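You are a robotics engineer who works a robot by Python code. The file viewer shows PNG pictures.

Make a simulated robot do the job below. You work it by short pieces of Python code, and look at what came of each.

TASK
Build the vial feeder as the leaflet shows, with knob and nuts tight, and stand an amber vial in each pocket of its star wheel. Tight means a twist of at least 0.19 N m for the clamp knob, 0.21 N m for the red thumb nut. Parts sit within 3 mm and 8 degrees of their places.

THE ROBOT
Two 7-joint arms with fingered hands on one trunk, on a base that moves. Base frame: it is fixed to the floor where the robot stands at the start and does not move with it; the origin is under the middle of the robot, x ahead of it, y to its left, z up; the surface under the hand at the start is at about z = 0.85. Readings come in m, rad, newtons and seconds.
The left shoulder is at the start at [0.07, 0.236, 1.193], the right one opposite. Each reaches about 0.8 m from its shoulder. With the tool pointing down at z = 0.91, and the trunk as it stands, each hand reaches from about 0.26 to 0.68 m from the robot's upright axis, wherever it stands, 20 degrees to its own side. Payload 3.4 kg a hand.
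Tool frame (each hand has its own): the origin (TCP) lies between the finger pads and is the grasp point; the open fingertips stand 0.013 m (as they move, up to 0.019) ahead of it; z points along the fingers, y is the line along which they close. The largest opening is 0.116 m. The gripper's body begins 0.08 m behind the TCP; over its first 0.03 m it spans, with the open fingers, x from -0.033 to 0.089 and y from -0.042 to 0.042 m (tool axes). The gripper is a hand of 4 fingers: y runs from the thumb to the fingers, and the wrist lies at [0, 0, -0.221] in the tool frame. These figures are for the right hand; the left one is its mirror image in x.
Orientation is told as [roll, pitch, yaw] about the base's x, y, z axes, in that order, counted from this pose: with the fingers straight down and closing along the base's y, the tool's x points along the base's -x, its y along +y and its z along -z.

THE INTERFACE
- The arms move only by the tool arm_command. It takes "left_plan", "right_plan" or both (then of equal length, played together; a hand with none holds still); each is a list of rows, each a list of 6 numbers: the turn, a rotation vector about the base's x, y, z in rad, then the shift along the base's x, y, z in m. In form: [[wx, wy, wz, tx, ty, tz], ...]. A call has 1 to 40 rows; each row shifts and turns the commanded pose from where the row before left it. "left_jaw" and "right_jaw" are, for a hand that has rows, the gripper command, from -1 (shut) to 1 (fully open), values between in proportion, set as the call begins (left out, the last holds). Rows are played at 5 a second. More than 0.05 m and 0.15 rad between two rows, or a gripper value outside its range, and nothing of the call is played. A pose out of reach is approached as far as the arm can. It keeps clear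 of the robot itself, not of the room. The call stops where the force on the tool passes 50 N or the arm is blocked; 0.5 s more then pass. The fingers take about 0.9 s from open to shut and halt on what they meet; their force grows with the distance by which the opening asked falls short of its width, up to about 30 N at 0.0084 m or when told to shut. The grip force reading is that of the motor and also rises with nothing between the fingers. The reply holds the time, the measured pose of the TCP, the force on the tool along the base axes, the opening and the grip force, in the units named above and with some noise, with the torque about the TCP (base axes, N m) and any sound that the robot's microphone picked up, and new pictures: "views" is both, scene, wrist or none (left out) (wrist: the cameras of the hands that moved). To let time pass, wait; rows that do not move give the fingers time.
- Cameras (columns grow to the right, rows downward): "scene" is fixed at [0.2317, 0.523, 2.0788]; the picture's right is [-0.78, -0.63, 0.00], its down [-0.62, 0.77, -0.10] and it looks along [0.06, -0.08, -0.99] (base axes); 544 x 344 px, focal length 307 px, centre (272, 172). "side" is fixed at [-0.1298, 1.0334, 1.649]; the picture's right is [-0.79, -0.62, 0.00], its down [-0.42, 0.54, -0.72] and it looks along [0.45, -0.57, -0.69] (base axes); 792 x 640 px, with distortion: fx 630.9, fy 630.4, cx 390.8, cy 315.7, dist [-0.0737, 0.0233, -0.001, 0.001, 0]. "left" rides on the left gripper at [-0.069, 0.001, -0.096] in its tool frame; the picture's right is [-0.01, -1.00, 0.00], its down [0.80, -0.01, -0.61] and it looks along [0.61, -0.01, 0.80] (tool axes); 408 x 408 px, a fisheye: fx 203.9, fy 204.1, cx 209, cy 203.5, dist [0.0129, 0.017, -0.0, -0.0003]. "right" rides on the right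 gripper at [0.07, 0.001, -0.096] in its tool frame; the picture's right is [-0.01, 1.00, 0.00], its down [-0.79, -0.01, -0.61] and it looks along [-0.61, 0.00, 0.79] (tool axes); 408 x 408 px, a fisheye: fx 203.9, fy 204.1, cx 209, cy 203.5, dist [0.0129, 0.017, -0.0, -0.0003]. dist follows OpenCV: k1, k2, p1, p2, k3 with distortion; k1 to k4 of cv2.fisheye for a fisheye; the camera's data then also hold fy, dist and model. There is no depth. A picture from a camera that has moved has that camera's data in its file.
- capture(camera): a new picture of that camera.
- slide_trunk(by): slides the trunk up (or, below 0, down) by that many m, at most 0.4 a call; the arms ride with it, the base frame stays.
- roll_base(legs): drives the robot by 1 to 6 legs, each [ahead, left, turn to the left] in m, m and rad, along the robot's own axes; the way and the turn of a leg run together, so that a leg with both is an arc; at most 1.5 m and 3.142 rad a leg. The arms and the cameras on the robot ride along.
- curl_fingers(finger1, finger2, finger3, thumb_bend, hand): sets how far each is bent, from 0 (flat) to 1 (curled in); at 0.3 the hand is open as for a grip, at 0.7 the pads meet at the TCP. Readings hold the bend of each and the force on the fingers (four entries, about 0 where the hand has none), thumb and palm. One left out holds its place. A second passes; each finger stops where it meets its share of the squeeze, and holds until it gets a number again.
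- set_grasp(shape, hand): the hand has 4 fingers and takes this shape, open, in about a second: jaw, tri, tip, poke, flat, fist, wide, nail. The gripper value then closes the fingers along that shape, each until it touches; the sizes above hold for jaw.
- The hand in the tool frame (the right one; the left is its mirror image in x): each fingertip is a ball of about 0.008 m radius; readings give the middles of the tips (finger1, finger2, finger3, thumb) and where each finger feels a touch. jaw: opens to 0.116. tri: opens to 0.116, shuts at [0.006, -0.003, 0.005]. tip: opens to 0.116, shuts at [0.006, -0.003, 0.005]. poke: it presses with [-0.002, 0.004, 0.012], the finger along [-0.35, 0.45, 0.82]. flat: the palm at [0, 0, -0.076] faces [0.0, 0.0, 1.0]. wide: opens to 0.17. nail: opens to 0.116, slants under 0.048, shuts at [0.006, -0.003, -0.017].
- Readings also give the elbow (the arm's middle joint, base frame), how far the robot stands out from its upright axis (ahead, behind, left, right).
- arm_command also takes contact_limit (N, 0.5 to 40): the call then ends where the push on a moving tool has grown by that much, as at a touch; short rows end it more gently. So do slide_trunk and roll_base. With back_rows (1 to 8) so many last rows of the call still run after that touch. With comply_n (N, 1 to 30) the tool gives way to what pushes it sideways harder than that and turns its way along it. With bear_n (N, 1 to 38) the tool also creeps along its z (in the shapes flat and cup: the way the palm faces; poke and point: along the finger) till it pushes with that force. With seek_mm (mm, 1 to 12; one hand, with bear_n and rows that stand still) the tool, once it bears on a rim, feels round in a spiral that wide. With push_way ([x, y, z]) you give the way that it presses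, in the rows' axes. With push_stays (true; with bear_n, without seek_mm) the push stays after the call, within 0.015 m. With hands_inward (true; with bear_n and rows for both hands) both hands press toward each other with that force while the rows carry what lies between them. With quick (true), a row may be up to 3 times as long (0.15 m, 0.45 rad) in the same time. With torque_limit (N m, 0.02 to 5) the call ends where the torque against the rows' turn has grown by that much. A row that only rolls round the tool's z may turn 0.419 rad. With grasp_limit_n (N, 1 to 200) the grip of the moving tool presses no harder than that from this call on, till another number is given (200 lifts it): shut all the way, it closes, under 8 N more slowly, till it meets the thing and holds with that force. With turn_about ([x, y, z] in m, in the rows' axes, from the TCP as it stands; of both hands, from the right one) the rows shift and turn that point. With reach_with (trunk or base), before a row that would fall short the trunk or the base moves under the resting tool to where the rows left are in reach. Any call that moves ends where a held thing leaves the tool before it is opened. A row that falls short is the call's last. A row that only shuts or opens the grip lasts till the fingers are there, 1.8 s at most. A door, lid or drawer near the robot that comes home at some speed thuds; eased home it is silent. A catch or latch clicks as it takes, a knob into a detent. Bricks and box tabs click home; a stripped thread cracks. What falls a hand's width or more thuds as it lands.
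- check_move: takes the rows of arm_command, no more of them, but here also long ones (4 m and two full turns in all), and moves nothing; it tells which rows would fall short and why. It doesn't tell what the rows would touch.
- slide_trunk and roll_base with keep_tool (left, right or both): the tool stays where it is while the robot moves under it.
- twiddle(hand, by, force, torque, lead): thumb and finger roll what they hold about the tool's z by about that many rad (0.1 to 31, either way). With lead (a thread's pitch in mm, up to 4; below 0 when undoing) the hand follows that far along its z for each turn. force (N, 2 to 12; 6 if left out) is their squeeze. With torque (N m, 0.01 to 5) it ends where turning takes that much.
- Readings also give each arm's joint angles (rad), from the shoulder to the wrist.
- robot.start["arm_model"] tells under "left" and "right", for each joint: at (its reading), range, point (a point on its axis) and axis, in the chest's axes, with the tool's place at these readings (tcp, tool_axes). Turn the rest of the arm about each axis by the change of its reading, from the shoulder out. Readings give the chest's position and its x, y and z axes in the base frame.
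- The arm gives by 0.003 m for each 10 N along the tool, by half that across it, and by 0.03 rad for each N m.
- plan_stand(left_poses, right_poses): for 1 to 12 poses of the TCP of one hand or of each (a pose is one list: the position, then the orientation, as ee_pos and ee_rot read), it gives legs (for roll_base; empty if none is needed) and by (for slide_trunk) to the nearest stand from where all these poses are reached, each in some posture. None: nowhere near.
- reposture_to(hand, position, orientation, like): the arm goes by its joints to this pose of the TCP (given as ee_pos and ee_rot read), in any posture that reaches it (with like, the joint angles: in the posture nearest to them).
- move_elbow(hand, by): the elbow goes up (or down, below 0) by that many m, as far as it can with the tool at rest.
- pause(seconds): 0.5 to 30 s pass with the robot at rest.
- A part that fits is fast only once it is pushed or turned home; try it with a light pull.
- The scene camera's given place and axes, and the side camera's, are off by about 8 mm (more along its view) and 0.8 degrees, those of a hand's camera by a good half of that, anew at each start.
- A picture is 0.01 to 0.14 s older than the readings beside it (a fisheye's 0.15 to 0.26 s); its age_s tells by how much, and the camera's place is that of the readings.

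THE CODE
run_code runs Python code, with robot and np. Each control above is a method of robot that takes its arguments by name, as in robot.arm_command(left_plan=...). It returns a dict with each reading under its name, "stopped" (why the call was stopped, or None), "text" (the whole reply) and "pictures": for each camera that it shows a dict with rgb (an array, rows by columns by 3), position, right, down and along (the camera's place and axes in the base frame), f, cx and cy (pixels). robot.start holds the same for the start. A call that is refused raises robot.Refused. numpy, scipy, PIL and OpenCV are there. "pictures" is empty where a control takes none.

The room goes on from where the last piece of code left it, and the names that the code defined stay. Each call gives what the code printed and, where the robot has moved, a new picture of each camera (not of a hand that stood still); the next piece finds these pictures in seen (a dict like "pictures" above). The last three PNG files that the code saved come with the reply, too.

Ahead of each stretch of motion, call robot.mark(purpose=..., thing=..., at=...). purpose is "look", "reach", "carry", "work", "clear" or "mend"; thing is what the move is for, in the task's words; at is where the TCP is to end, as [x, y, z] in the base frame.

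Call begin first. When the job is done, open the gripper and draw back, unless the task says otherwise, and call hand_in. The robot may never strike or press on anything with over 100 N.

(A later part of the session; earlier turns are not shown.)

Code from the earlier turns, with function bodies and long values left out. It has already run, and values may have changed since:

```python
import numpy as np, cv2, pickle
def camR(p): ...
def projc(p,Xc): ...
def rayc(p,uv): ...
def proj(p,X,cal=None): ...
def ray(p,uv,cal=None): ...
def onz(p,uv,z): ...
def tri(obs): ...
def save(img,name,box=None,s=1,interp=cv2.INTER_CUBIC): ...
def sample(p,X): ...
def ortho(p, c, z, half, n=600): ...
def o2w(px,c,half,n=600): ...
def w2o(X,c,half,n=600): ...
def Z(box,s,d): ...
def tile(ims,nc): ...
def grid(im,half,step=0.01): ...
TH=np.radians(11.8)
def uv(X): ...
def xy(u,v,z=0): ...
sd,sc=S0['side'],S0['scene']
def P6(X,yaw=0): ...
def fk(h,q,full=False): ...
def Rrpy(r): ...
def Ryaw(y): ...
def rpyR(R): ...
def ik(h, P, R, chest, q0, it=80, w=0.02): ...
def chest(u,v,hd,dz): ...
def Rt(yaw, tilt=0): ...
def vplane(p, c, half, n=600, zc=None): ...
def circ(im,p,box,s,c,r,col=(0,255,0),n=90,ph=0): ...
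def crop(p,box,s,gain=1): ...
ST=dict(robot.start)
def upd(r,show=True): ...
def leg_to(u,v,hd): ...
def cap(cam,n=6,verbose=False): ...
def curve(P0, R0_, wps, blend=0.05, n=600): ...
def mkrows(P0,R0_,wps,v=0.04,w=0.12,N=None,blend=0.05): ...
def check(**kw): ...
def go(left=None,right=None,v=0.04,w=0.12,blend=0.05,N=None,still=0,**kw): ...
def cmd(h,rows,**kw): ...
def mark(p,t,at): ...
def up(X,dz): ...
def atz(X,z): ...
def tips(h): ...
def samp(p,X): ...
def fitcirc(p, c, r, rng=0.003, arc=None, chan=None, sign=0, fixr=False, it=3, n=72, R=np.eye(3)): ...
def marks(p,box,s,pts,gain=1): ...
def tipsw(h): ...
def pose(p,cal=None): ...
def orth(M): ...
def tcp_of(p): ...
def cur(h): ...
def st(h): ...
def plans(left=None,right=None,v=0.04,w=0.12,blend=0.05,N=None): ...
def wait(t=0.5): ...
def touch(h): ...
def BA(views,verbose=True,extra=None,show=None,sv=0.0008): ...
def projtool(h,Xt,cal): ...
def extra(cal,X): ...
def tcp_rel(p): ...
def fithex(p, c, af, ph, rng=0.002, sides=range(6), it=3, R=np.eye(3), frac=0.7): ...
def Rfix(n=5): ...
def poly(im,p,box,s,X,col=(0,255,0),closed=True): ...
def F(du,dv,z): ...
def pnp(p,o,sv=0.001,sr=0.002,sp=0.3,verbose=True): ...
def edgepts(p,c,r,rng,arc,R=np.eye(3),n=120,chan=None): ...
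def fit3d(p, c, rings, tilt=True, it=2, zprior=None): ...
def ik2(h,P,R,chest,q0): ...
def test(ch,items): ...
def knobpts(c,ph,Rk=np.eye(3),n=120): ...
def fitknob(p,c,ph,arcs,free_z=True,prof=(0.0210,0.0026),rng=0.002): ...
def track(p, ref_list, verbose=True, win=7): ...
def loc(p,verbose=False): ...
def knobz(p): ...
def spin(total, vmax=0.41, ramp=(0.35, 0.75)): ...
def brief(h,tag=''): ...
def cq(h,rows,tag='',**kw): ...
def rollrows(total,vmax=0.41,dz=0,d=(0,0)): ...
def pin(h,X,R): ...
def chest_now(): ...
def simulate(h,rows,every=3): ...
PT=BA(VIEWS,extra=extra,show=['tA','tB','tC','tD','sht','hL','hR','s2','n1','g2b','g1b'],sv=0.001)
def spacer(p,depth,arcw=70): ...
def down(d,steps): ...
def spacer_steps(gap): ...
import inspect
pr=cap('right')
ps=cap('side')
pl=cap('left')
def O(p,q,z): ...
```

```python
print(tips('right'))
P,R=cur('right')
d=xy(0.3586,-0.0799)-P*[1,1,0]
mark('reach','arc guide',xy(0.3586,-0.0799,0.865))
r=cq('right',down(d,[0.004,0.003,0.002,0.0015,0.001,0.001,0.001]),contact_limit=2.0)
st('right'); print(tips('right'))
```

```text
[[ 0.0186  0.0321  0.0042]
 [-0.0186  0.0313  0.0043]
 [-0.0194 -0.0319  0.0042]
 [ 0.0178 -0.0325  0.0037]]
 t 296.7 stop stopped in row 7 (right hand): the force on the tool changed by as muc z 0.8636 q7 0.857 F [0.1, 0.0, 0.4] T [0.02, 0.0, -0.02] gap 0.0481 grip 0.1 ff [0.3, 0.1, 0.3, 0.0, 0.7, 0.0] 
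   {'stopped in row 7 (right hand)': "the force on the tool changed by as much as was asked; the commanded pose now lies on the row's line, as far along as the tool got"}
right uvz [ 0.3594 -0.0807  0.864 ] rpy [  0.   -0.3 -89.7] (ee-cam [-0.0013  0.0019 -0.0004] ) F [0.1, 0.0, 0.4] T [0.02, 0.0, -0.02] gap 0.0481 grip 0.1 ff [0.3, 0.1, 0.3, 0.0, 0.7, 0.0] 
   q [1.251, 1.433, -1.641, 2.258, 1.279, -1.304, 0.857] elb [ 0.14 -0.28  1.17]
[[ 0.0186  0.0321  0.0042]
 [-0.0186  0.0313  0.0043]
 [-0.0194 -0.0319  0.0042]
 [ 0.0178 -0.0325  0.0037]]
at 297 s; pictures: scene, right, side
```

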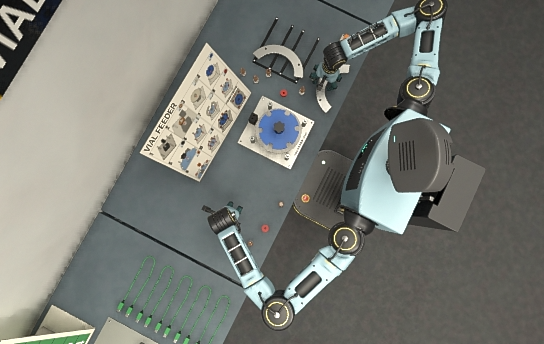

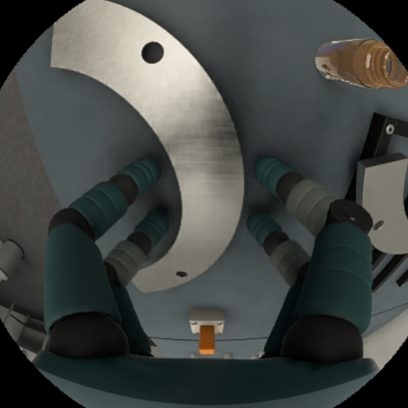

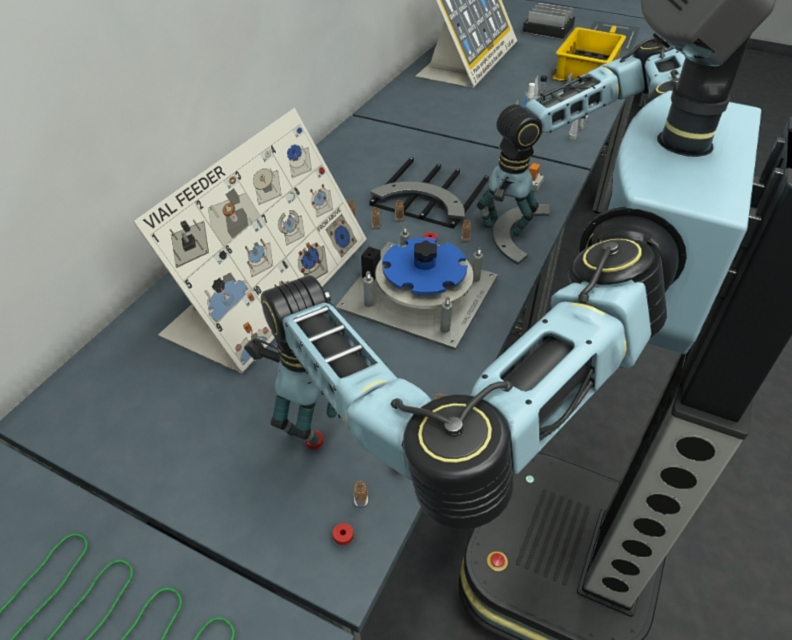

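```python
mark('reach','arc guide',cur('right')[0])
r=cq('right',[[0]*6],jaw=-1,grasp_limit_n=20)
print(tips('right'))
p1=cap('right')
P,R=cur('right')
mark('carry','arc guide',P+[0,0,0.024])
if ST['right_finger_gap']>0.025:
    r=cq('right',[[0,0,0,0,0,z] for z in (0.003,0.005,0.008,0.008,0,0)])
    print(tips('right'))
p2=cap('right')
save(np.hstack([crop(p1,(0,0,408,408),2),crop(p2,(0,0,408,408),2)]),'r.png')
```

```text
t 298.4 stop  z 0.8676 q7 0.857 F [-0.9, -0.8, 11.3] T [-0.03, 0.08, -0.03] gap 0.0286 grip 19.2 ff [17.0, 17.9, 26.0, 0.1, 24.1, 0.0] 
[[ 0.0188  0.0169  0.002 ]
 [-0.0188  0.0166  0.0021]
 [-0.0191 -0.0169  0.0029]
 [ 0.0181 -0.0184  0.0017]]
 t 299.7 stop  z 0.8875 q7 0.848 F [-0.1, 0.3, -2.6] T [-0.01, -0.05, 0.04] gap 0.0273 grip 19.5 ff [13.9, 15.1, 16.7, 0.0, 17.1, 0.0] 
[[ 0.0188  0.0169  0.002 ]
 [-0.0194  0.0156  0.0034]
 [-0.0191 -0.0169  0.0029]
 [ 0.0181 -0.0184  0.0017]]
at 300 s; pictures: scene, right, side, r.png
```

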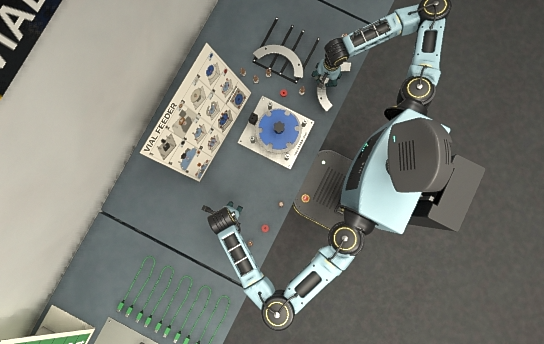

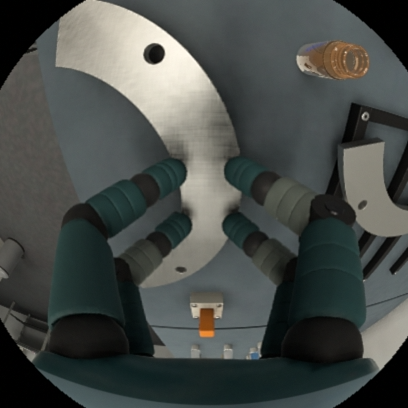

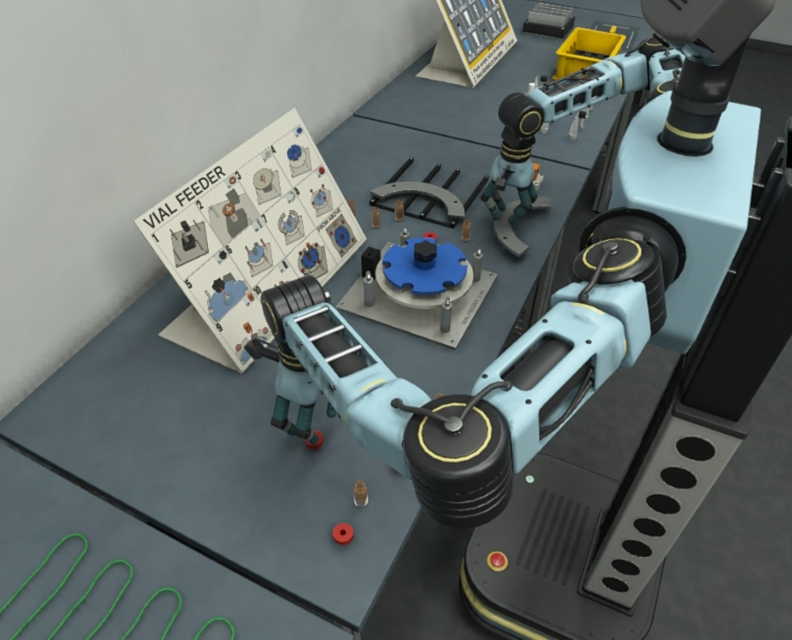

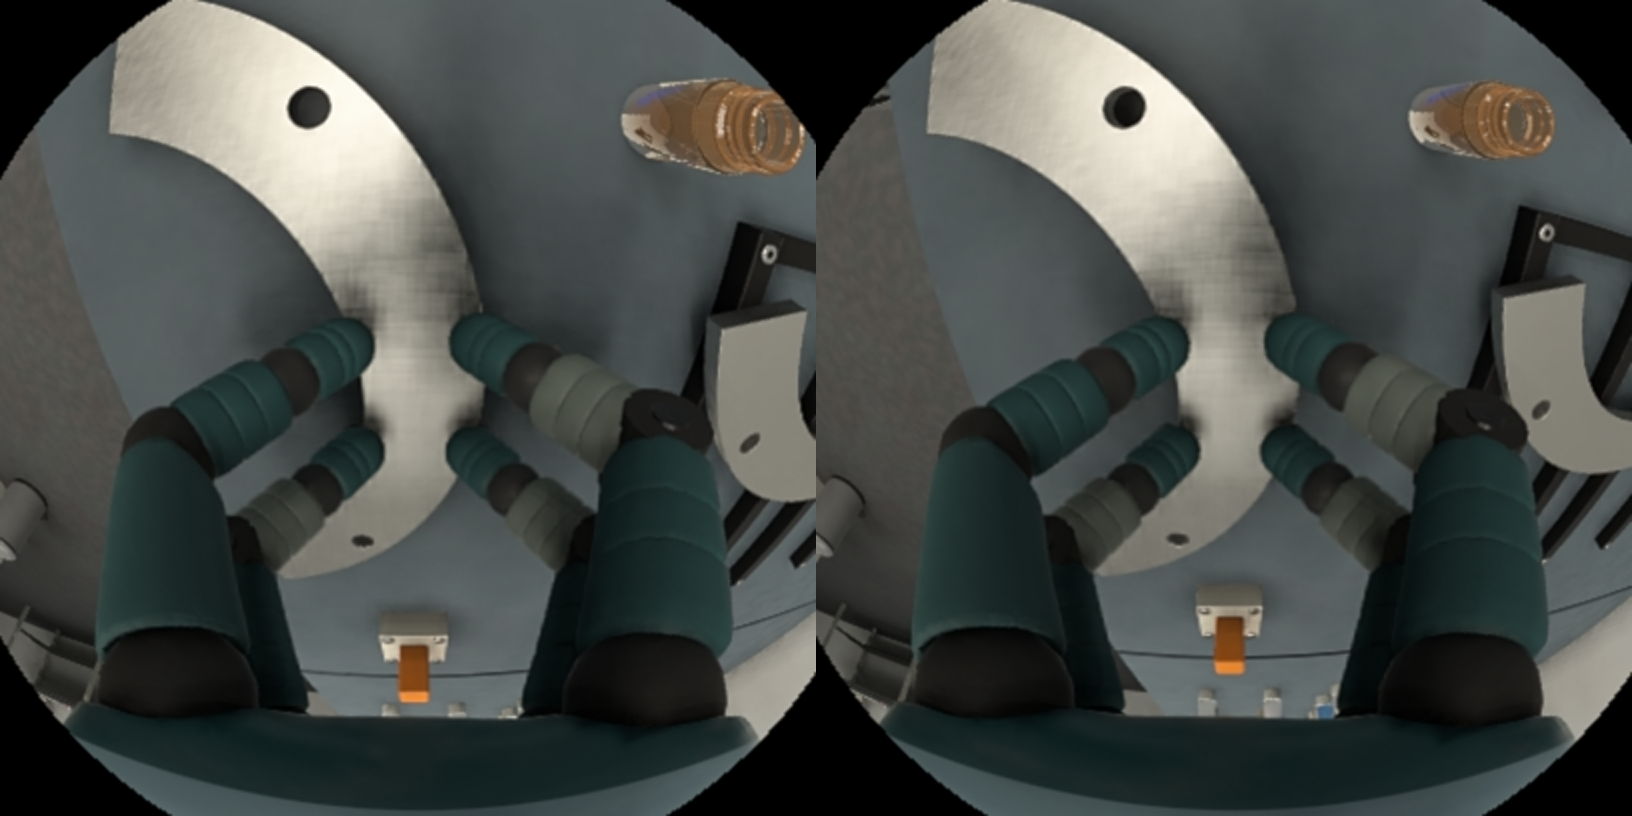

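```python
def blob(p,q,r=9,dark=True):
    g=p['rgb'].mean(2); x,y=int(round(q[0])),int(round(q[1]))
    w=g[y-r:y+r+1,x-r:x+r+1]; bg=np.median(np.r_[w[0],w[-1],w[:,0],w[:,-1]]); lo=w.min()
    m=np.clip((bg-0.15*(bg-lo)-w)/(0.45*(bg-lo)),0,1)
    yy,xx=np.mgrid[y-r:y+r+1,x-r:x+r+1]
    return np.array([(m*xx).sum()/m.sum(),(m*yy).sum()/m.sum()]),m.sum()
wait(1.5); p3=cap('right')
for p in (p1,p2,p3):
    print(blob(p,(154,53),15),blob(p,(181,270),8))
print(tips('right')); brief('right')
print({k:v for k,v in ST.items() if k.startswith('right') and 'touch' in k})
print(ST['text'] if 'text' in ST else '')
save(crop(p3,(140,130,280,260),7,1.5),'r.png')
ps=cap('side'); save(crop(ps,(460,170,570,270),9,1.3),'s.png')
```

```text
(array([154.0503,  53.3099]), np.float32(367.27008)) (array([181.2317, 270.4643]), np.float32(55.169167))
(array([153.6584,  53.3709]), np.float32(359.8094)) (array([181.3045, 270.0392]), np.float32(57.27982))
(array([153.6597,  53.3659]), np.float32(359.7845)) (array([181.2824, 270.0072]), np.float32(57.3349))
[[ 0.0188  0.0169  0.002 ]
 [-0.0194  0.0156  0.0034]
 [-0.0191 -0.0169  0.0029]
 [ 0.0181 -0.0184  0.0017]]
 t 301.2 stop  z 0.8874 q7 0.85 F [0.3, -1.2, -1.1] T [0.02, -0.04, 0.01] gap 0.0273 grip 19.9 ff [13.8, 15.1, 16.7, 0.2, 17.2, 0.1] 
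{'right_touch': [[0.0141, 0.0185, 0.011], [-0.0136, 0.0179, 0.0113], [-0.0221, -0.0194, 0.012], [0.0216, -0.0185, 0.0111]]}
clock: 301.2
left_ee_pos: [0.3108, 0.6561, 0.9097]
left_ee_rot: [0.005, -0.002, 0.208]
left_ft_force: [0.1, -0.4, -0.3]
left_mean force: [0.05, 0.02, -0.02]
left_ft_torque: [0.01, 0.02, 0.03]
left_finger_gap: 0.0361
left_grip_force: 0.0
left_shape: tip
left_bend: [0.58, 0.58, 0.58, 0.58]
left_finger forces: [0.0, 0.0, 0.1, 0.0, 0.0, 0.1]
left_fingertips: [[-0.0186, 0.0259, 0.0049], [0.0193, 0.0267, 0.004], [0.0189, -0.0265, 0.0033], [-0.0186, -0.0259, 0.0051]]
left_joint angles: [1.21, 1.367, -1.374, 1.943, -1.702, 1.45, -0.988]
left_elbow: [0.0187, 0.7414, 1.169]
right_ee_pos: [0.3672, -0.0052, 0.8874]
right_ee_rot: [0.002, -0.002, -1.36]
right_ft_force: [0.3, -1.2, -1.1]
right_mean force: [0.02, -0.11, -1.92]
right_ft_torque: [0.02, -0.04, 0.01]
right_finger_gap: 0.0273
right_grip_force: 19.9
right_shape: jaw
right_bend: [0.65, 0.65, 0.64, 0.61]
right_finger forces: [13.8, 15.1, 16.7, 0.2, 17.2, 0.1]
right_fingertips: [[0.0188, 0.0169, 0.002], [-0.0194, 0.0156, 0.0034], [-0.0191, -0.0169, 0.0029], [0.0181, -0.0184, 0.0017]]
right_touch: [[0.0141, 0.0185, 0.011], [-0.0136, 0.0179, 0.0113], [-0.0221, -0.0194, 0.012], [0.0216, -0.0185, 0.0111]]
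right_joint angles: [1.288, 1.461, -1.595, 2.293, 1.333, -1.361, 0.85]
right_elbow: [0.1944, -0.2468, 1.1775]
trunk travel left (down, up): [-0.702, 0.238]
robot x, y, heading: [-0.0283, 0.2213, 0.196]
stands out: [0.515, 0.263, 0.563, 0.57]
chest position: [-0.0272, 0.2221, 1.1954]
chest axes: [[0.98, 0.1988, -0.002], [-0.1988, 0.98, 0.0], [0.002, 0.0004, 1.0]]
at 301 s; pictures: scene, side, r.png, s.png
```

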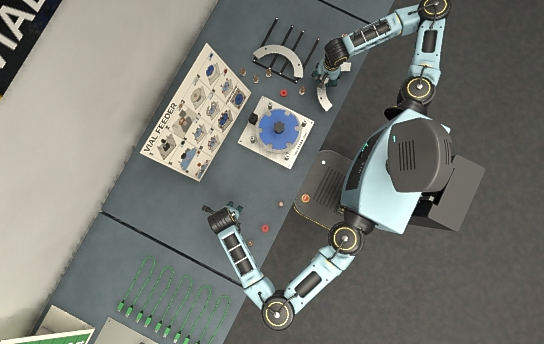

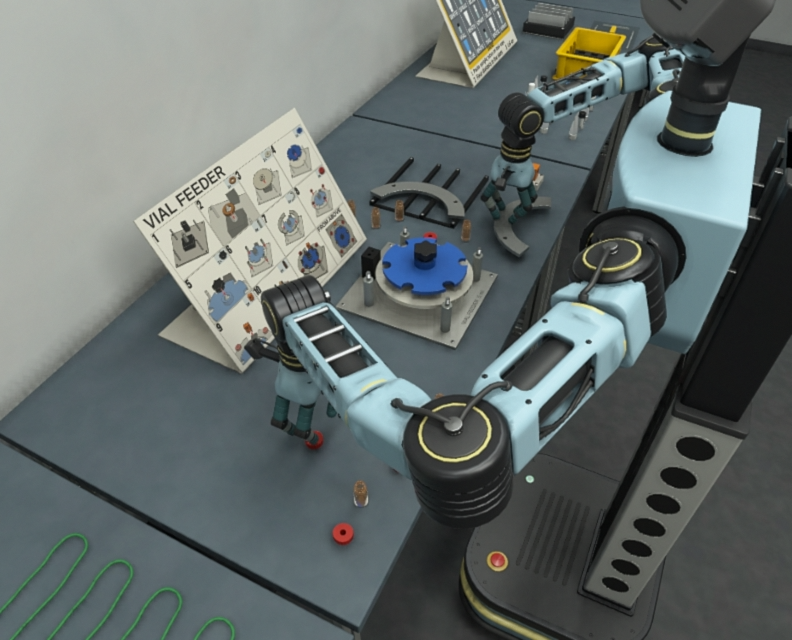

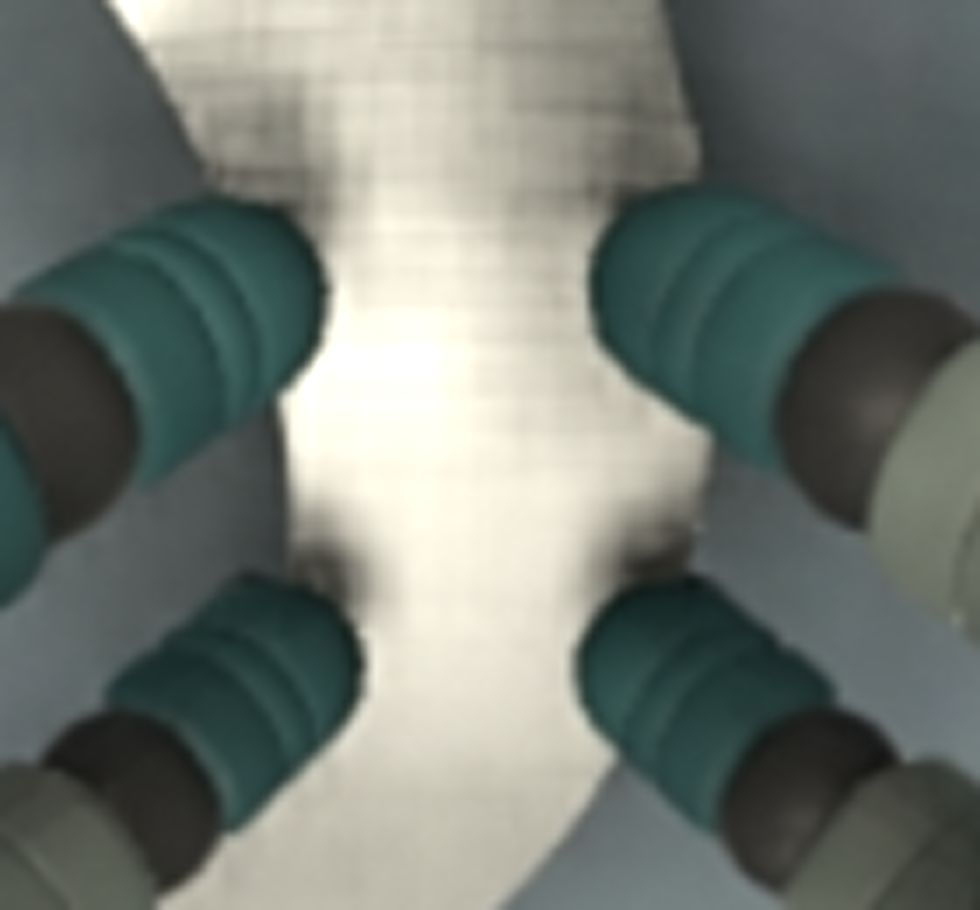

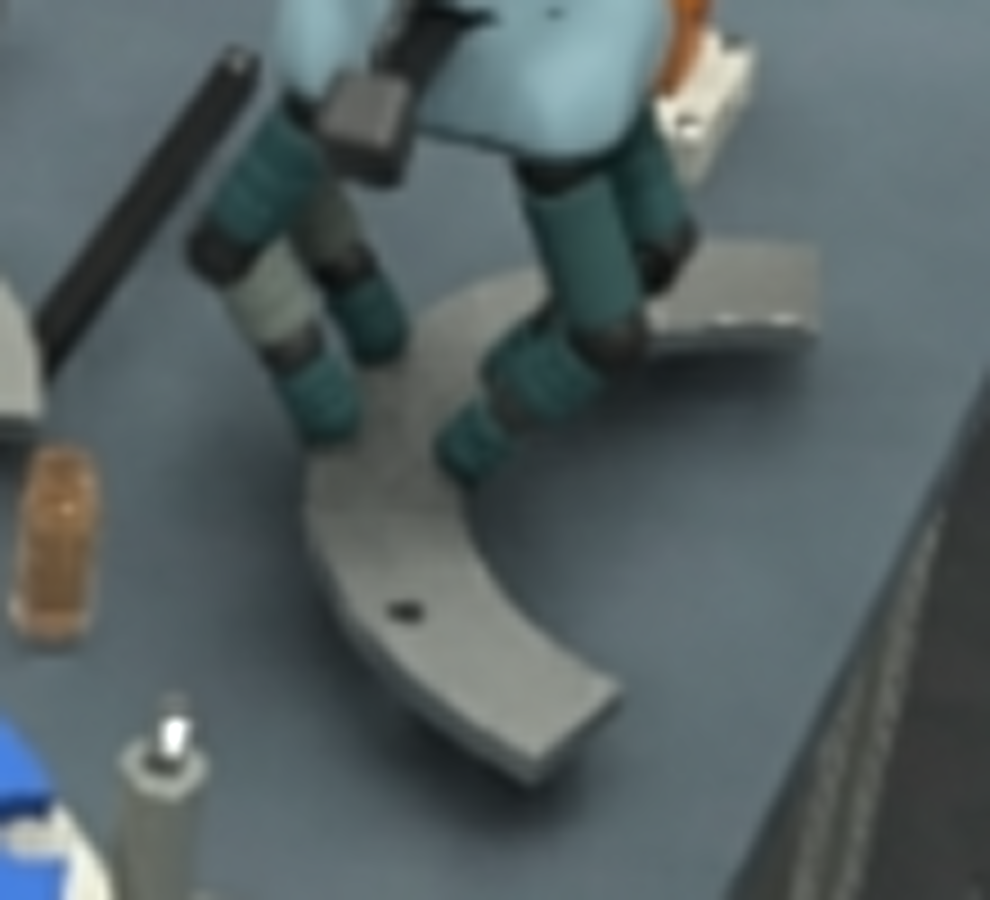

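```python
def toolray(p,q):
    # ray of a pixel in the tool frame (calibrated mount)
    p=dict(p); p.pop('dcal',None)
    R,t=pose(p); P,Rt_=tcp_of(p)
    d=np.ravel(ray(p,np.array(q,float))) if np.size(ray(p,np.array(q,float)))==3 else None
    return R,t,P,Rt_,d
print(ray(p3,np.array([153.66,53.37])))
P,R=tcp_of(p3)
for zt in (0.007,0.0086,0.010):
    a=np.ravel(onz(p3,np.array([153.66,53.37]),P[2]-zt)); b=np.ravel(onz(p3,np.array([181.28,270.0]),P[2]-zt))
    print(zt,(R.T@(a-P)).round(4),(R.T@(b-P)).round(4),np.linalg.norm(a-b))
print(np.linalg.norm(PT['tC']-PT['tD']),np.linalg.norm(PT['tA']-PT['tB']))
W=[(xy(0.36,-0.075,0.95),Rt(-85)),(xy(0.39,0.08,1.0),Rt(-45)),(xy(0.427,0.28,1.0),Rt(0)),(xy(0.427,0.2975,0.965),Rt(0))]
check(right=W,v=0.03,w=0.09)
rows=plans(right=W,v=0.03,w=0.09); print(type(rows)); simulate('right',rows['right_plan'])
```

```text
(array([0.3547, 0.0605, 0.9757]), array([[-0.25  ,  0.0331, -0.9677]]))
0.007 [ 0.0759 -0.0223  0.0065] [-0.0745 -0.0228  0.0073] 0.15040887150135387
0.0086 [ 0.076  -0.0227  0.0081] [-0.0769 -0.0232  0.0089] 0.1529473279120229
0.01 [ 0.0761 -0.0231  0.0095] [-0.079  -0.0235  0.0103] 0.1551684772713581
0.1529762894055271 0.15290842375360034
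26 rows; every row is in reach
right fingertips at the last pose, as now bent (base frame): [[0.335, 0.391, 0.963], [0.372, 0.399, 0.961], [0.379, 0.366, 0.961], [0.343, 0.358, 0.963]]
<class 'dict'>
0 tcp [ 0.359 -0.08   0.894] wr [ 0.358 -0.079  1.116] elb [ 0.14 -0.28  1.18] q [ 1.3   1.45 -1.58  2.29  1.35 -1.39  0.84] 0.0
3 tcp [ 0.364 -0.054  0.951] wr [ 0.364 -0.054  1.173] elb [ 0.16 -0.28  1.18] q [ 1.41  1.39 -1.49  2.32  1.5  -1.54  0.78] 0.0
6 tcp [ 0.373 -0.009  0.971] wr [ 0.373 -0.009  1.193] elb [ 0.2  -0.26  1.18] q [ 1.46  1.21 -1.46  2.3   1.54 -1.6   0.71] 0.0
9 tcp [0.382 0.038 0.986] wr [0.382 0.038 1.208] elb [ 0.25 -0.24  1.19] q [ 1.49  1.02 -1.45  2.25  1.58 -1.64  0.62] 0.0
12 tcp [0.391 0.086 0.997] wr [0.391 0.087 1.218] elb [ 0.29 -0.2   1.19] q [ 1.52  0.82 -1.44  2.16  1.59 -1.67  0.51] 0.0
15 tcp [0.401 0.139 1.   ] wr [0.401 0.139 1.221] elb [ 0.32 -0.15  1.19] q [ 1.53  0.62 -1.45  2.03  1.59 -1.67  0.38] 0.0
18 tcp [0.41  0.191 1.   ] wr [0.41  0.191 1.221] elb [ 0.34 -0.11  1.19] q [ 1.54  0.43 -1.47  1.88  1.58 -1.67  0.21] 0.0
21 tcp [0.42  0.243 1.   ] wr [0.42  0.243 1.221] elb [ 0.36 -0.05  1.19] q [ 1.55  0.23 -1.48  1.7   1.57 -1.66  0.  ] 0.0
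24 tcp [0.427 0.294 0.972] wr [0.427 0.294 1.193] elb [ 0.36 -0.    1.18] q [ 1.52  0.05 -1.53  1.5   1.52 -1.61 -0.13] 0.0
25 tcp [0.427 0.297 0.965] wr [0.427 0.298 1.186] elb [0.36 0.   1.18] q [ 1.51  0.04 -1.54  1.48  1.51 -1.6  -0.13] 0.0
at 301 s; pictures: scene, side
```

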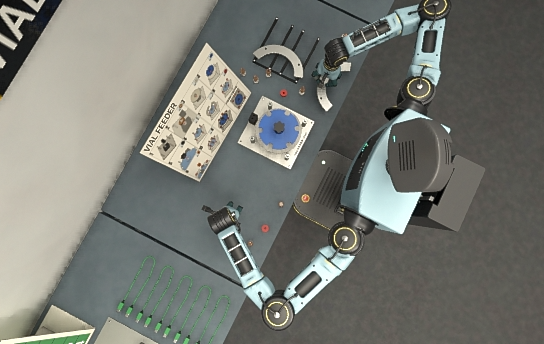

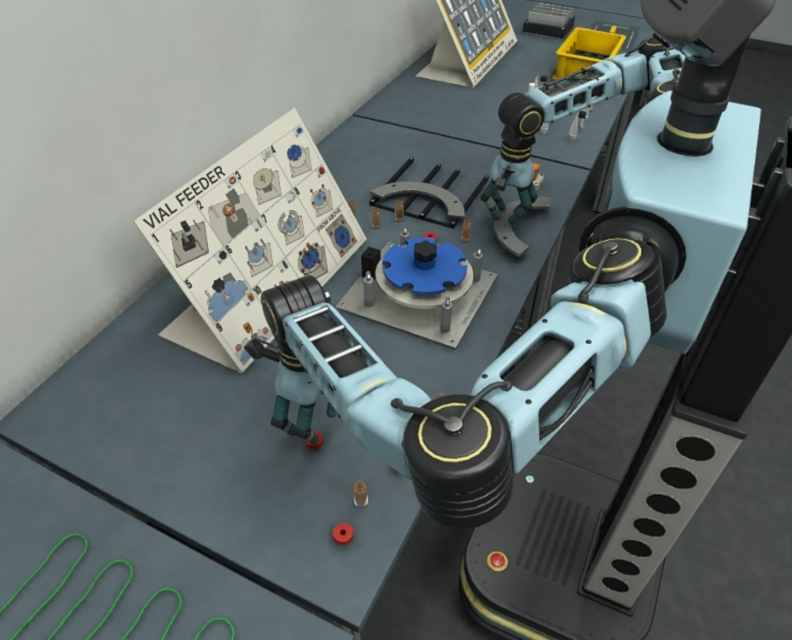

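```python
HN=np.array([0.0760,-0.0227,0.0083]); HF=np.array([-0.0769,-0.0232,0.0087])
W=[(xy(0.36,-0.075,0.95),Rt(-85)),(xy(0.39,0.08,1.0),Rt(-45)),(xy(0.427,0.28,1.0),Rt(0)),(xy(0.427,0.2973,0.962),Rt(0))]
mark('carry','arc guide',xy(0.427,0.2973,0.937))
go(right=W,v=0.03,w=0.09,still=2)
p4=cap('right')
print(blob(p4,(154,53),15),blob(p4,(181,270),8))
save(marks(p4,(0,0,408,408),2.5,{k:PT[k] for k in ['tA','tB','tC','tD','hL','hR']}),'r.png')
```

```text
t 307.6 stopped: None
right uvz [0.4283 0.2977 0.9615] rpy [0.1 0.3 0.2] (ee-cam [-0.0008 -0.0005 -0.0002] ) F [-0.8, -0.9, -1.6] T [0.05, 0.0, 0.0] gap 0.0272 grip 20.1 ff [12.4, 13.1, 13.7, 0.1, 12.8, 0.0] 
   q [1.518, 0.058, -1.548, 1.513, 1.522, -1.581, -0.124] elb [ 0.36 -0.    1.18]
(array([153.563 ,  53.5551]), np.float32(278.34656)) (array([180.8412, 268.3988]), np.float32(52.430298))
at 308 s; pictures: scene, right, side, r.png
```

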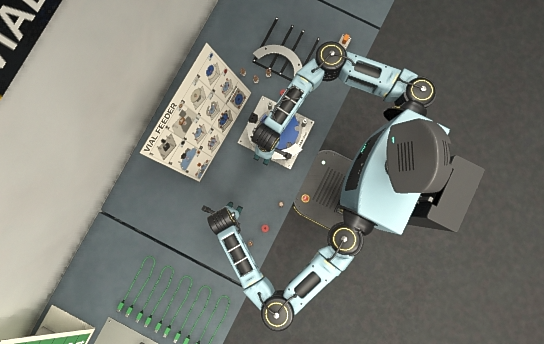

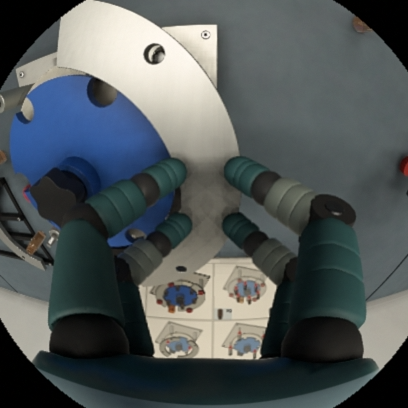

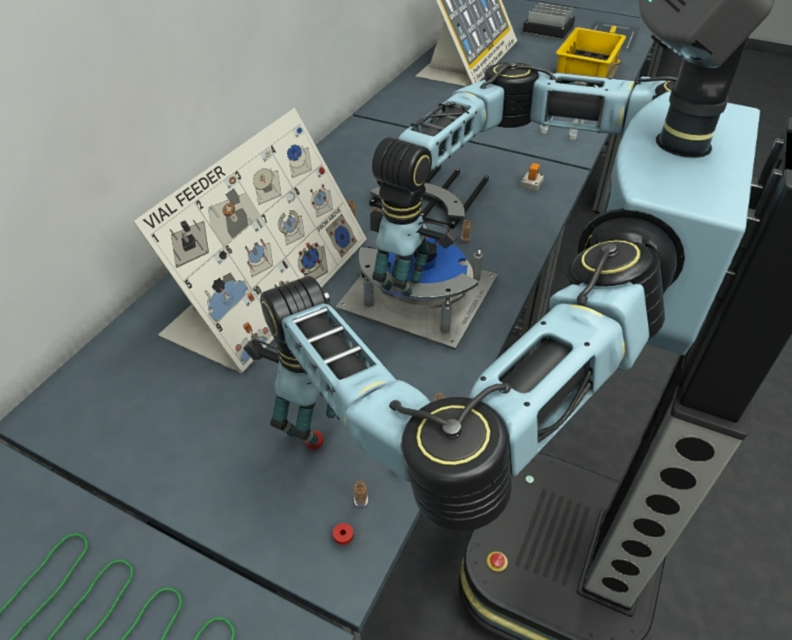

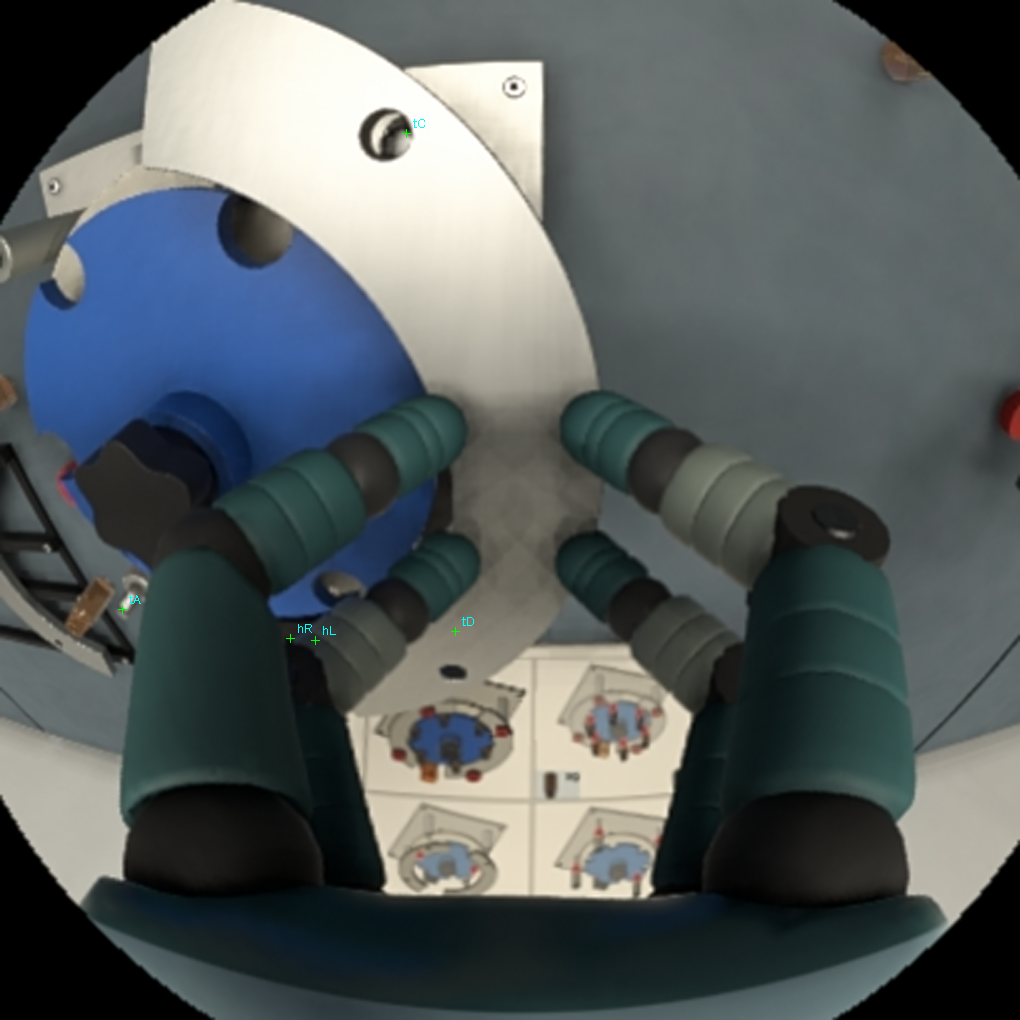

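```python
print({k:uv(v).round(4).tolist() for k,v in PT.items()})
M={k:PT[k] for k in ['tA','tB','tC','tD','pNL','pNR','sht']}
a=marks(p4,(135,20,225,80),10,M); b=marks(p4,(0,55,60,115),10,M)
c=marks(p4,(30,215,90,275),10,M,1.4); d=marks(p4,(150,235,210,295),10,M,1.4); e=crop(p3,(150,235,210,295),10,1.4)
save(np.hstack([a,b]),'a.png'); save(np.hstack([c,d,e]),'b.png')
ps=cap('side'); save(marks(ps,(345,240,495,345),7,M,1.3),'s.png')
print(ST['right_touch'],tips('right'))
```

```text
{'bA': [0.5036, 0.1212, 0.8584], 'bB': [0.3506, 0.1217, 0.8584], 'bC': [0.3511, 0.2743, 0.8585], 'bD': [0.504, 0.2738, 0.8583], 'disc': [0.5911, 0.6497, 0.8727], 'g1a': [0.6323, -0.0937, 0.8712], 'g1b': [0.4801, -0.0935, 0.8714], 'g2a': [0.3368, -0.1565, 0.859], 'g2b': [0.3362, -0.0035, 0.8589], 'hL': [0.5389, 0.2035, 0.9137], 'hR': [0.5389, 0.1906, 0.9137], 'knob': [0.7658, 0.6215, 0.8692], 'lfL': [0.6184, 0.517, 0.8559], 'n1': [0.4829, 0.0396, 0.8644], 'n2': [0.438, 0.5817, 0.8645], 'n3': [0.3025, 0.5609, 0.8644], 'n4': [0.3237, 0.6966, 0.8644], 'pFL': [0.557, 0.3072, 0.8585], 'pFR': [0.5565, 0.0874, 0.8585], 'pNL': [0.3175, 0.3085, 0.8585], 'pNR': [0.3173, 0.0879, 0.8584], 'r1': [0.6533, -0.0285, 0.8631], 'r3': [0.5315, -0.0283, 0.8632], 'r4': [0.4586, -0.0283, 0.8631], 'r5': [0.6523, -0.2358, 0.8631], 'r7': [0.5307, -0.2366, 0.8631], 'r8': [0.4581, -0.2365, 0.8631], 's1': [0.2791, 0.1016, 0.9111], 's2': [0.2814, 0.1625, 0.9111], 's3': [0.4037, 0.6393, 0.911], 's4': [0.8026, 0.5539, 0.911], 'sh': [0.4274, 0.1971, 0.9439], 'tA': [0.5035, 0.1211, 0.934], 'tB': [0.3506, 0.1215, 0.934], 'tC': [0.351, 0.2745, 0.9339], 'tD': [0.5039, 0.2741, 0.9342], 'wash': [0.3987, 0.7269, 0.8582], 'wheel': [0.4614, 0.4292, 0.8731], 'sht': [0.4273, 0.1978, 0.948]}
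[[0.0139, 0.0181, 0.0106], [-0.0144, 0.0175, 0.0124], [-0.0228, -0.0182, 0.0121], [0.0233, -0.0186, 0.0127]] [[ 0.0188  0.0169  0.002 ]
 [-0.0194  0.0156  0.0034]
 [-0.0191 -0.0169  0.0029]
 [ 0.0178 -0.0183  0.0025]]
at 308 s; pictures: a.png, b.png, s.png
```

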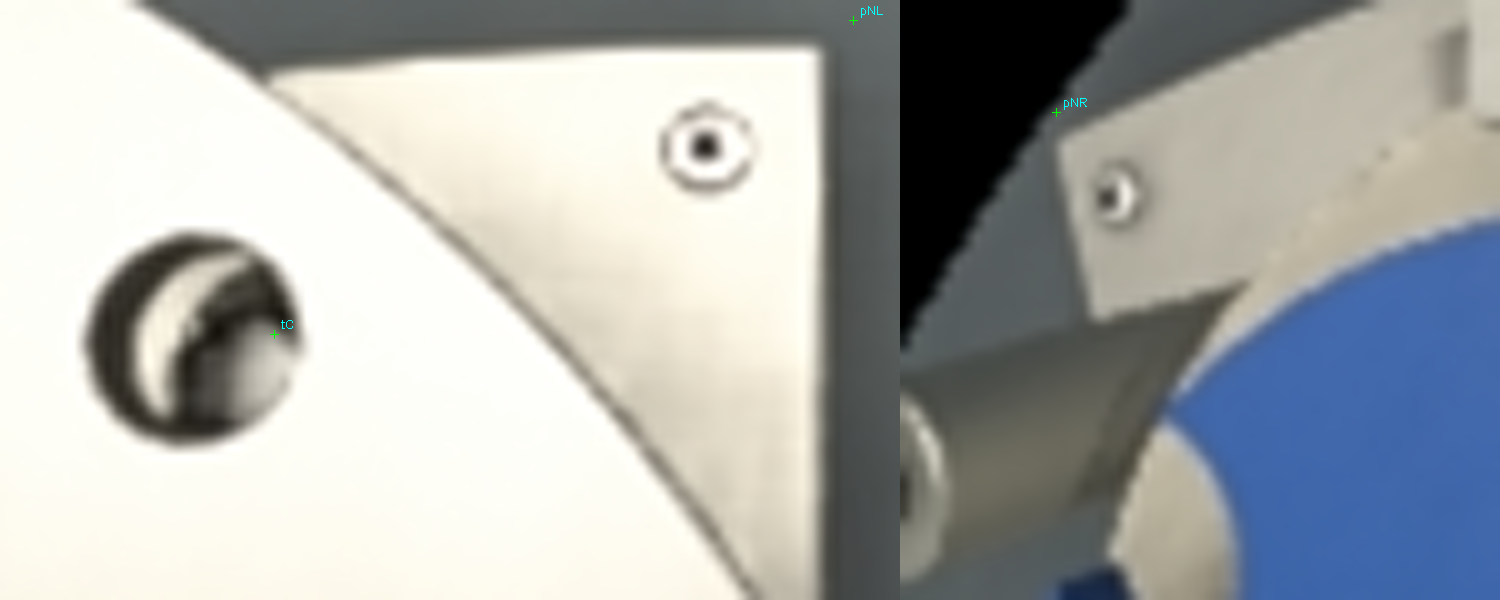

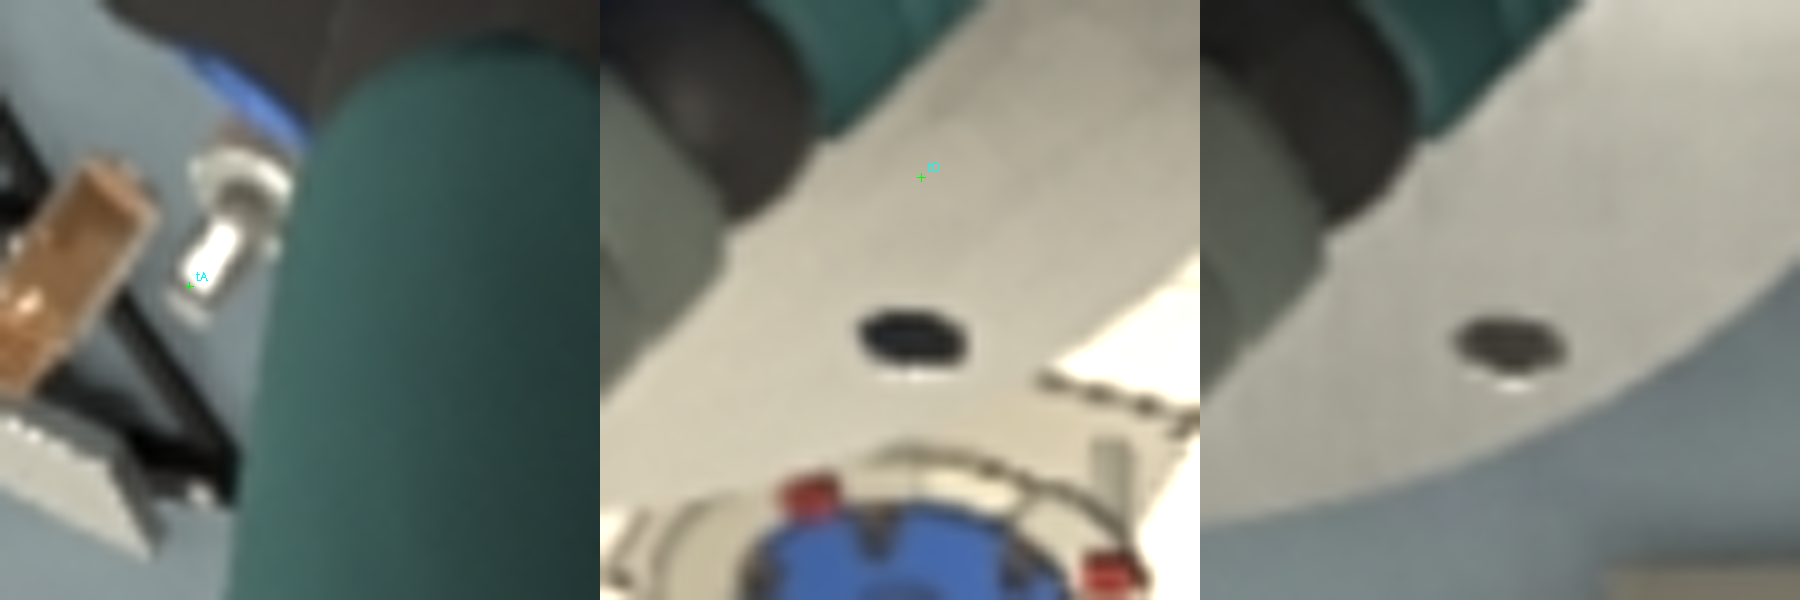

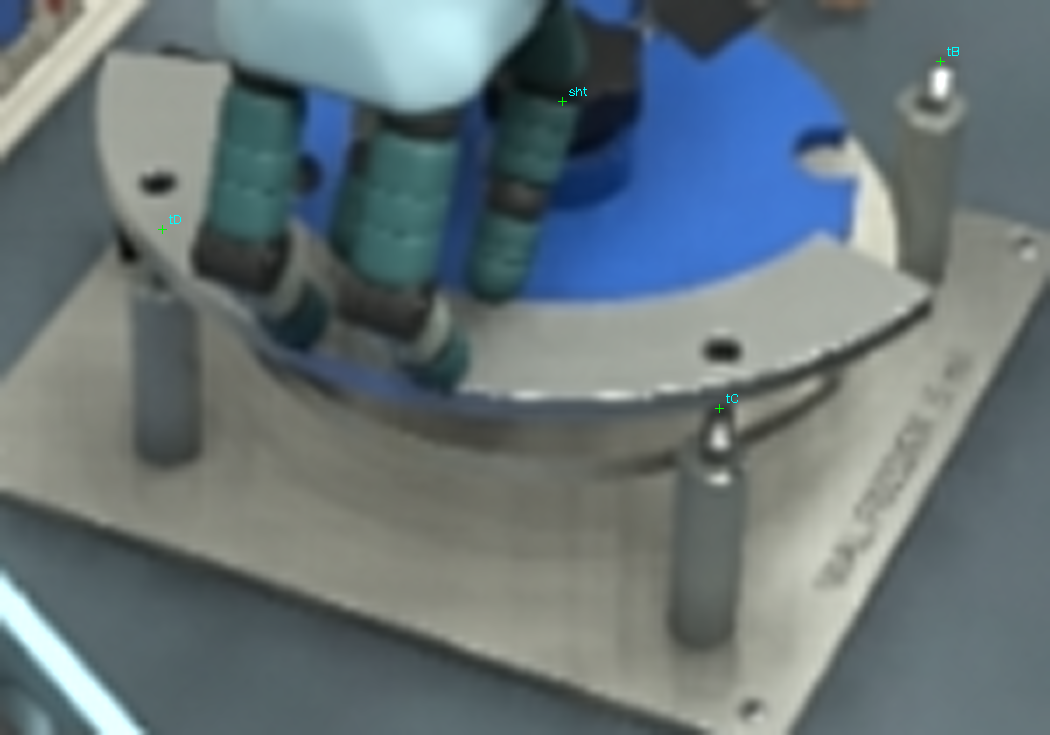

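```python
obs=dict(pNL=(135+82.2-0.5,20+4.5-0.5),pNR=(15.6-0.5,55+14.4-0.5),tA=(30+18.7-0.5,215+30.3-0.5))
pnp(p4,obs,sv=0.002,sr=0.004)
def over(p,box,s,gain=1):
    im=crop(p,box,s,gain)
    for k in 'ABCD':
        c=PT['t'+k]; circ(im,p,box,s,c,0.004,(0,255,0)); c2=c*[1,1,0]+[0,0,0.919]; circ(im,p,box,s,c2,0.008,(255,0,0)); circ(im,p,box,s,c2,0.0045,(0,128,255))
    c=PT['sht']*[1,1,0]
    circ(im,p,box,s,c+[0,0,0.927],0.078,(255,255,0),n=360)
    for a in (30,90,150,210,270,330):
        circ(im,p,box,s,c+xy(0.0725*np.cos(np.radians(a)),0.0725*np.sin(np.radians(a)),0.927),0.0103,(255,0,255))
    return im
save(over(p4,(0,0,230,280),4),'a.png'); save(over(p4,(135,35,180,75),20),'b.png')
Pr,Rr=tcp_rel(p4); print(uv(Pr),np.degrees(rpyR(Rr)-[0,0,TH]))
print('near',uv(Pr+Rr@HN)-uv(PT['tC']),'far',uv(Pr+Rr@HF)-uv(PT['tD']))
```

```text
dcal [ 0.0028 -0.0005 -0.001   0.0039 -0.0017  0.0022] res {'pNL': (-0.1, -0.1), 'pNR': (0.2, 0.0), 'tA': (-0.1, 0.1)}
[0.427  0.3003 0.9617] [0.0663 0.5689 0.0407]
near [-0.      0.003   0.0202] far [-0.0001  0.003   0.0181]
at 308 s; pictures: a.png, b.png
```

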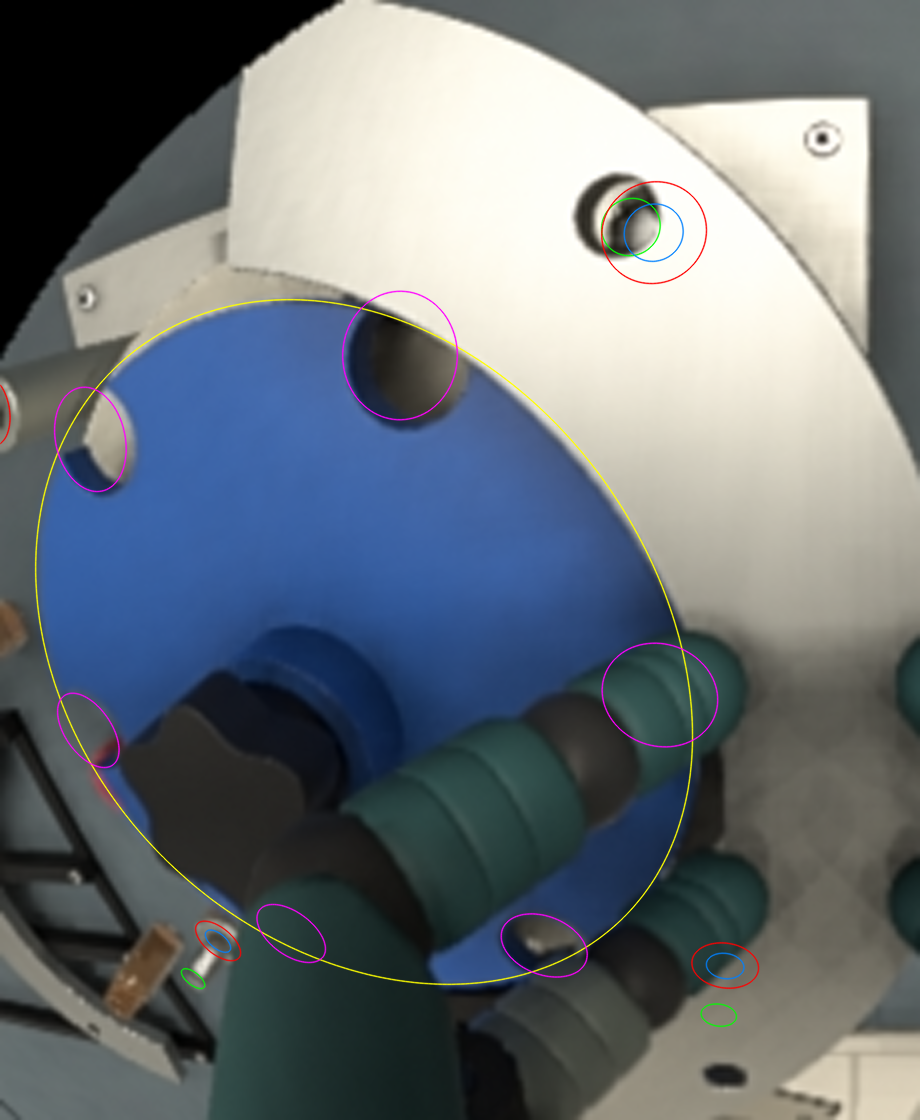

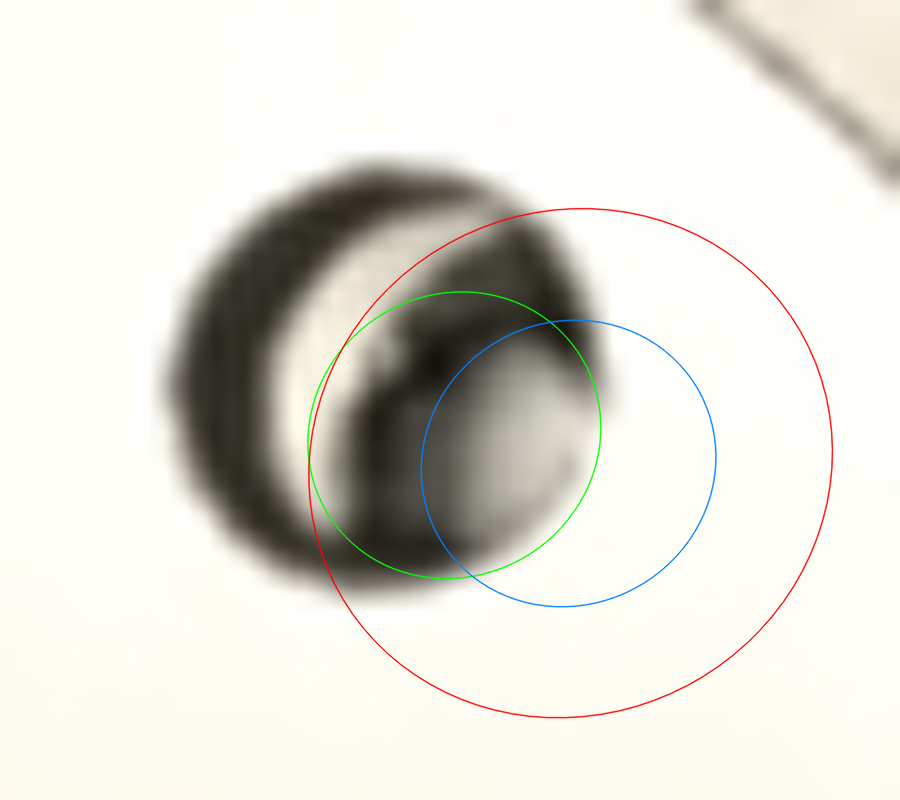

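```python
for nm,q,k in (('near',(345+722/7-0.5,240+350/7-0.5),'tC'),('far',(345+157/7-0.5,240+183/7-0.5),'tD')):
    b=blob(ps,q,4)[0]
    for z in (0.952,0.953,0.954): print(nm,b.round(2),z,(O(ps,b,z)-uv(PT[k])).round(4))
obs2=dict(obs); obs2['tC']=(159.3,56.7)
pnp(p4,obs2,sv=0.002,sr=0.004,sp=0.5)
Pr,Rr=tcp_rel(p4); print(uv(Pr),np.degrees(rpyR(Rr)-[0,0,TH]))
print('near',uv(Pr+Rr@HN)-uv(PT['tC']),'far',uv(Pr+Rr@HF)-uv(PT['tD']))
p5=cap('right',10); print(np.abs(p5['rgb']-p4['rgb']).mean(), uv(p5['position']),uv(p4['position']),uv(p5['ee']))
save(over(p4,(0,0,230,280),4),'a.png'); save(np.hstack([over(p4,(135,35,180,75),16),crop(p4,(135,35,180,75),16,1.6)]),'b.png')
save(over(ps,(345,240,495,345),7,1.3),'s.png')
```

```text
near [448.03 290.12] 0.952 [ 0.0008 -0.0002  0.0181]
near [448.03 290.12] 0.953 [0.0005 0.0009 0.0191]
near [448.03 290.12] 0.954 [0.0001 0.0019 0.0201]
far [367.11 265.84] 0.952 [0.0003 0.0027 0.0178]
far [367.11 265.84] 0.953 [-0.0003  0.0038  0.0188]
far [367.11 265.84] 0.954 [-0.0009  0.0048  0.0198]
dcal [ 0.0017 -0.0003 -0.0014  0.0032  0.0016  0.0039] res {'pNL': (-0.5, -0.1), 'pNR': (0.2, 0.2), 'tA': (-0.3, 0.1), 'tC': (0.3, 0.0)}
[0.4269 0.2996 0.9622] [0.2741 0.5256 0.0775]
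near [-0.0001  0.0023  0.0206] far [-0.0001  0.0024  0.0186]
Traceback (most recent call last):
  File "code92", line 8, in <module>
    p5=cap('right',10); print(np.abs(p5['rgb']-p4['rgb']).mean(), uv(p5['position']),uv(p4['position']),uv(p5['ee']))
                                                                                                           ~~^^^^^^
KeyError: 'ee'
at 308 s; pictures: none, as the robot has not moved
```

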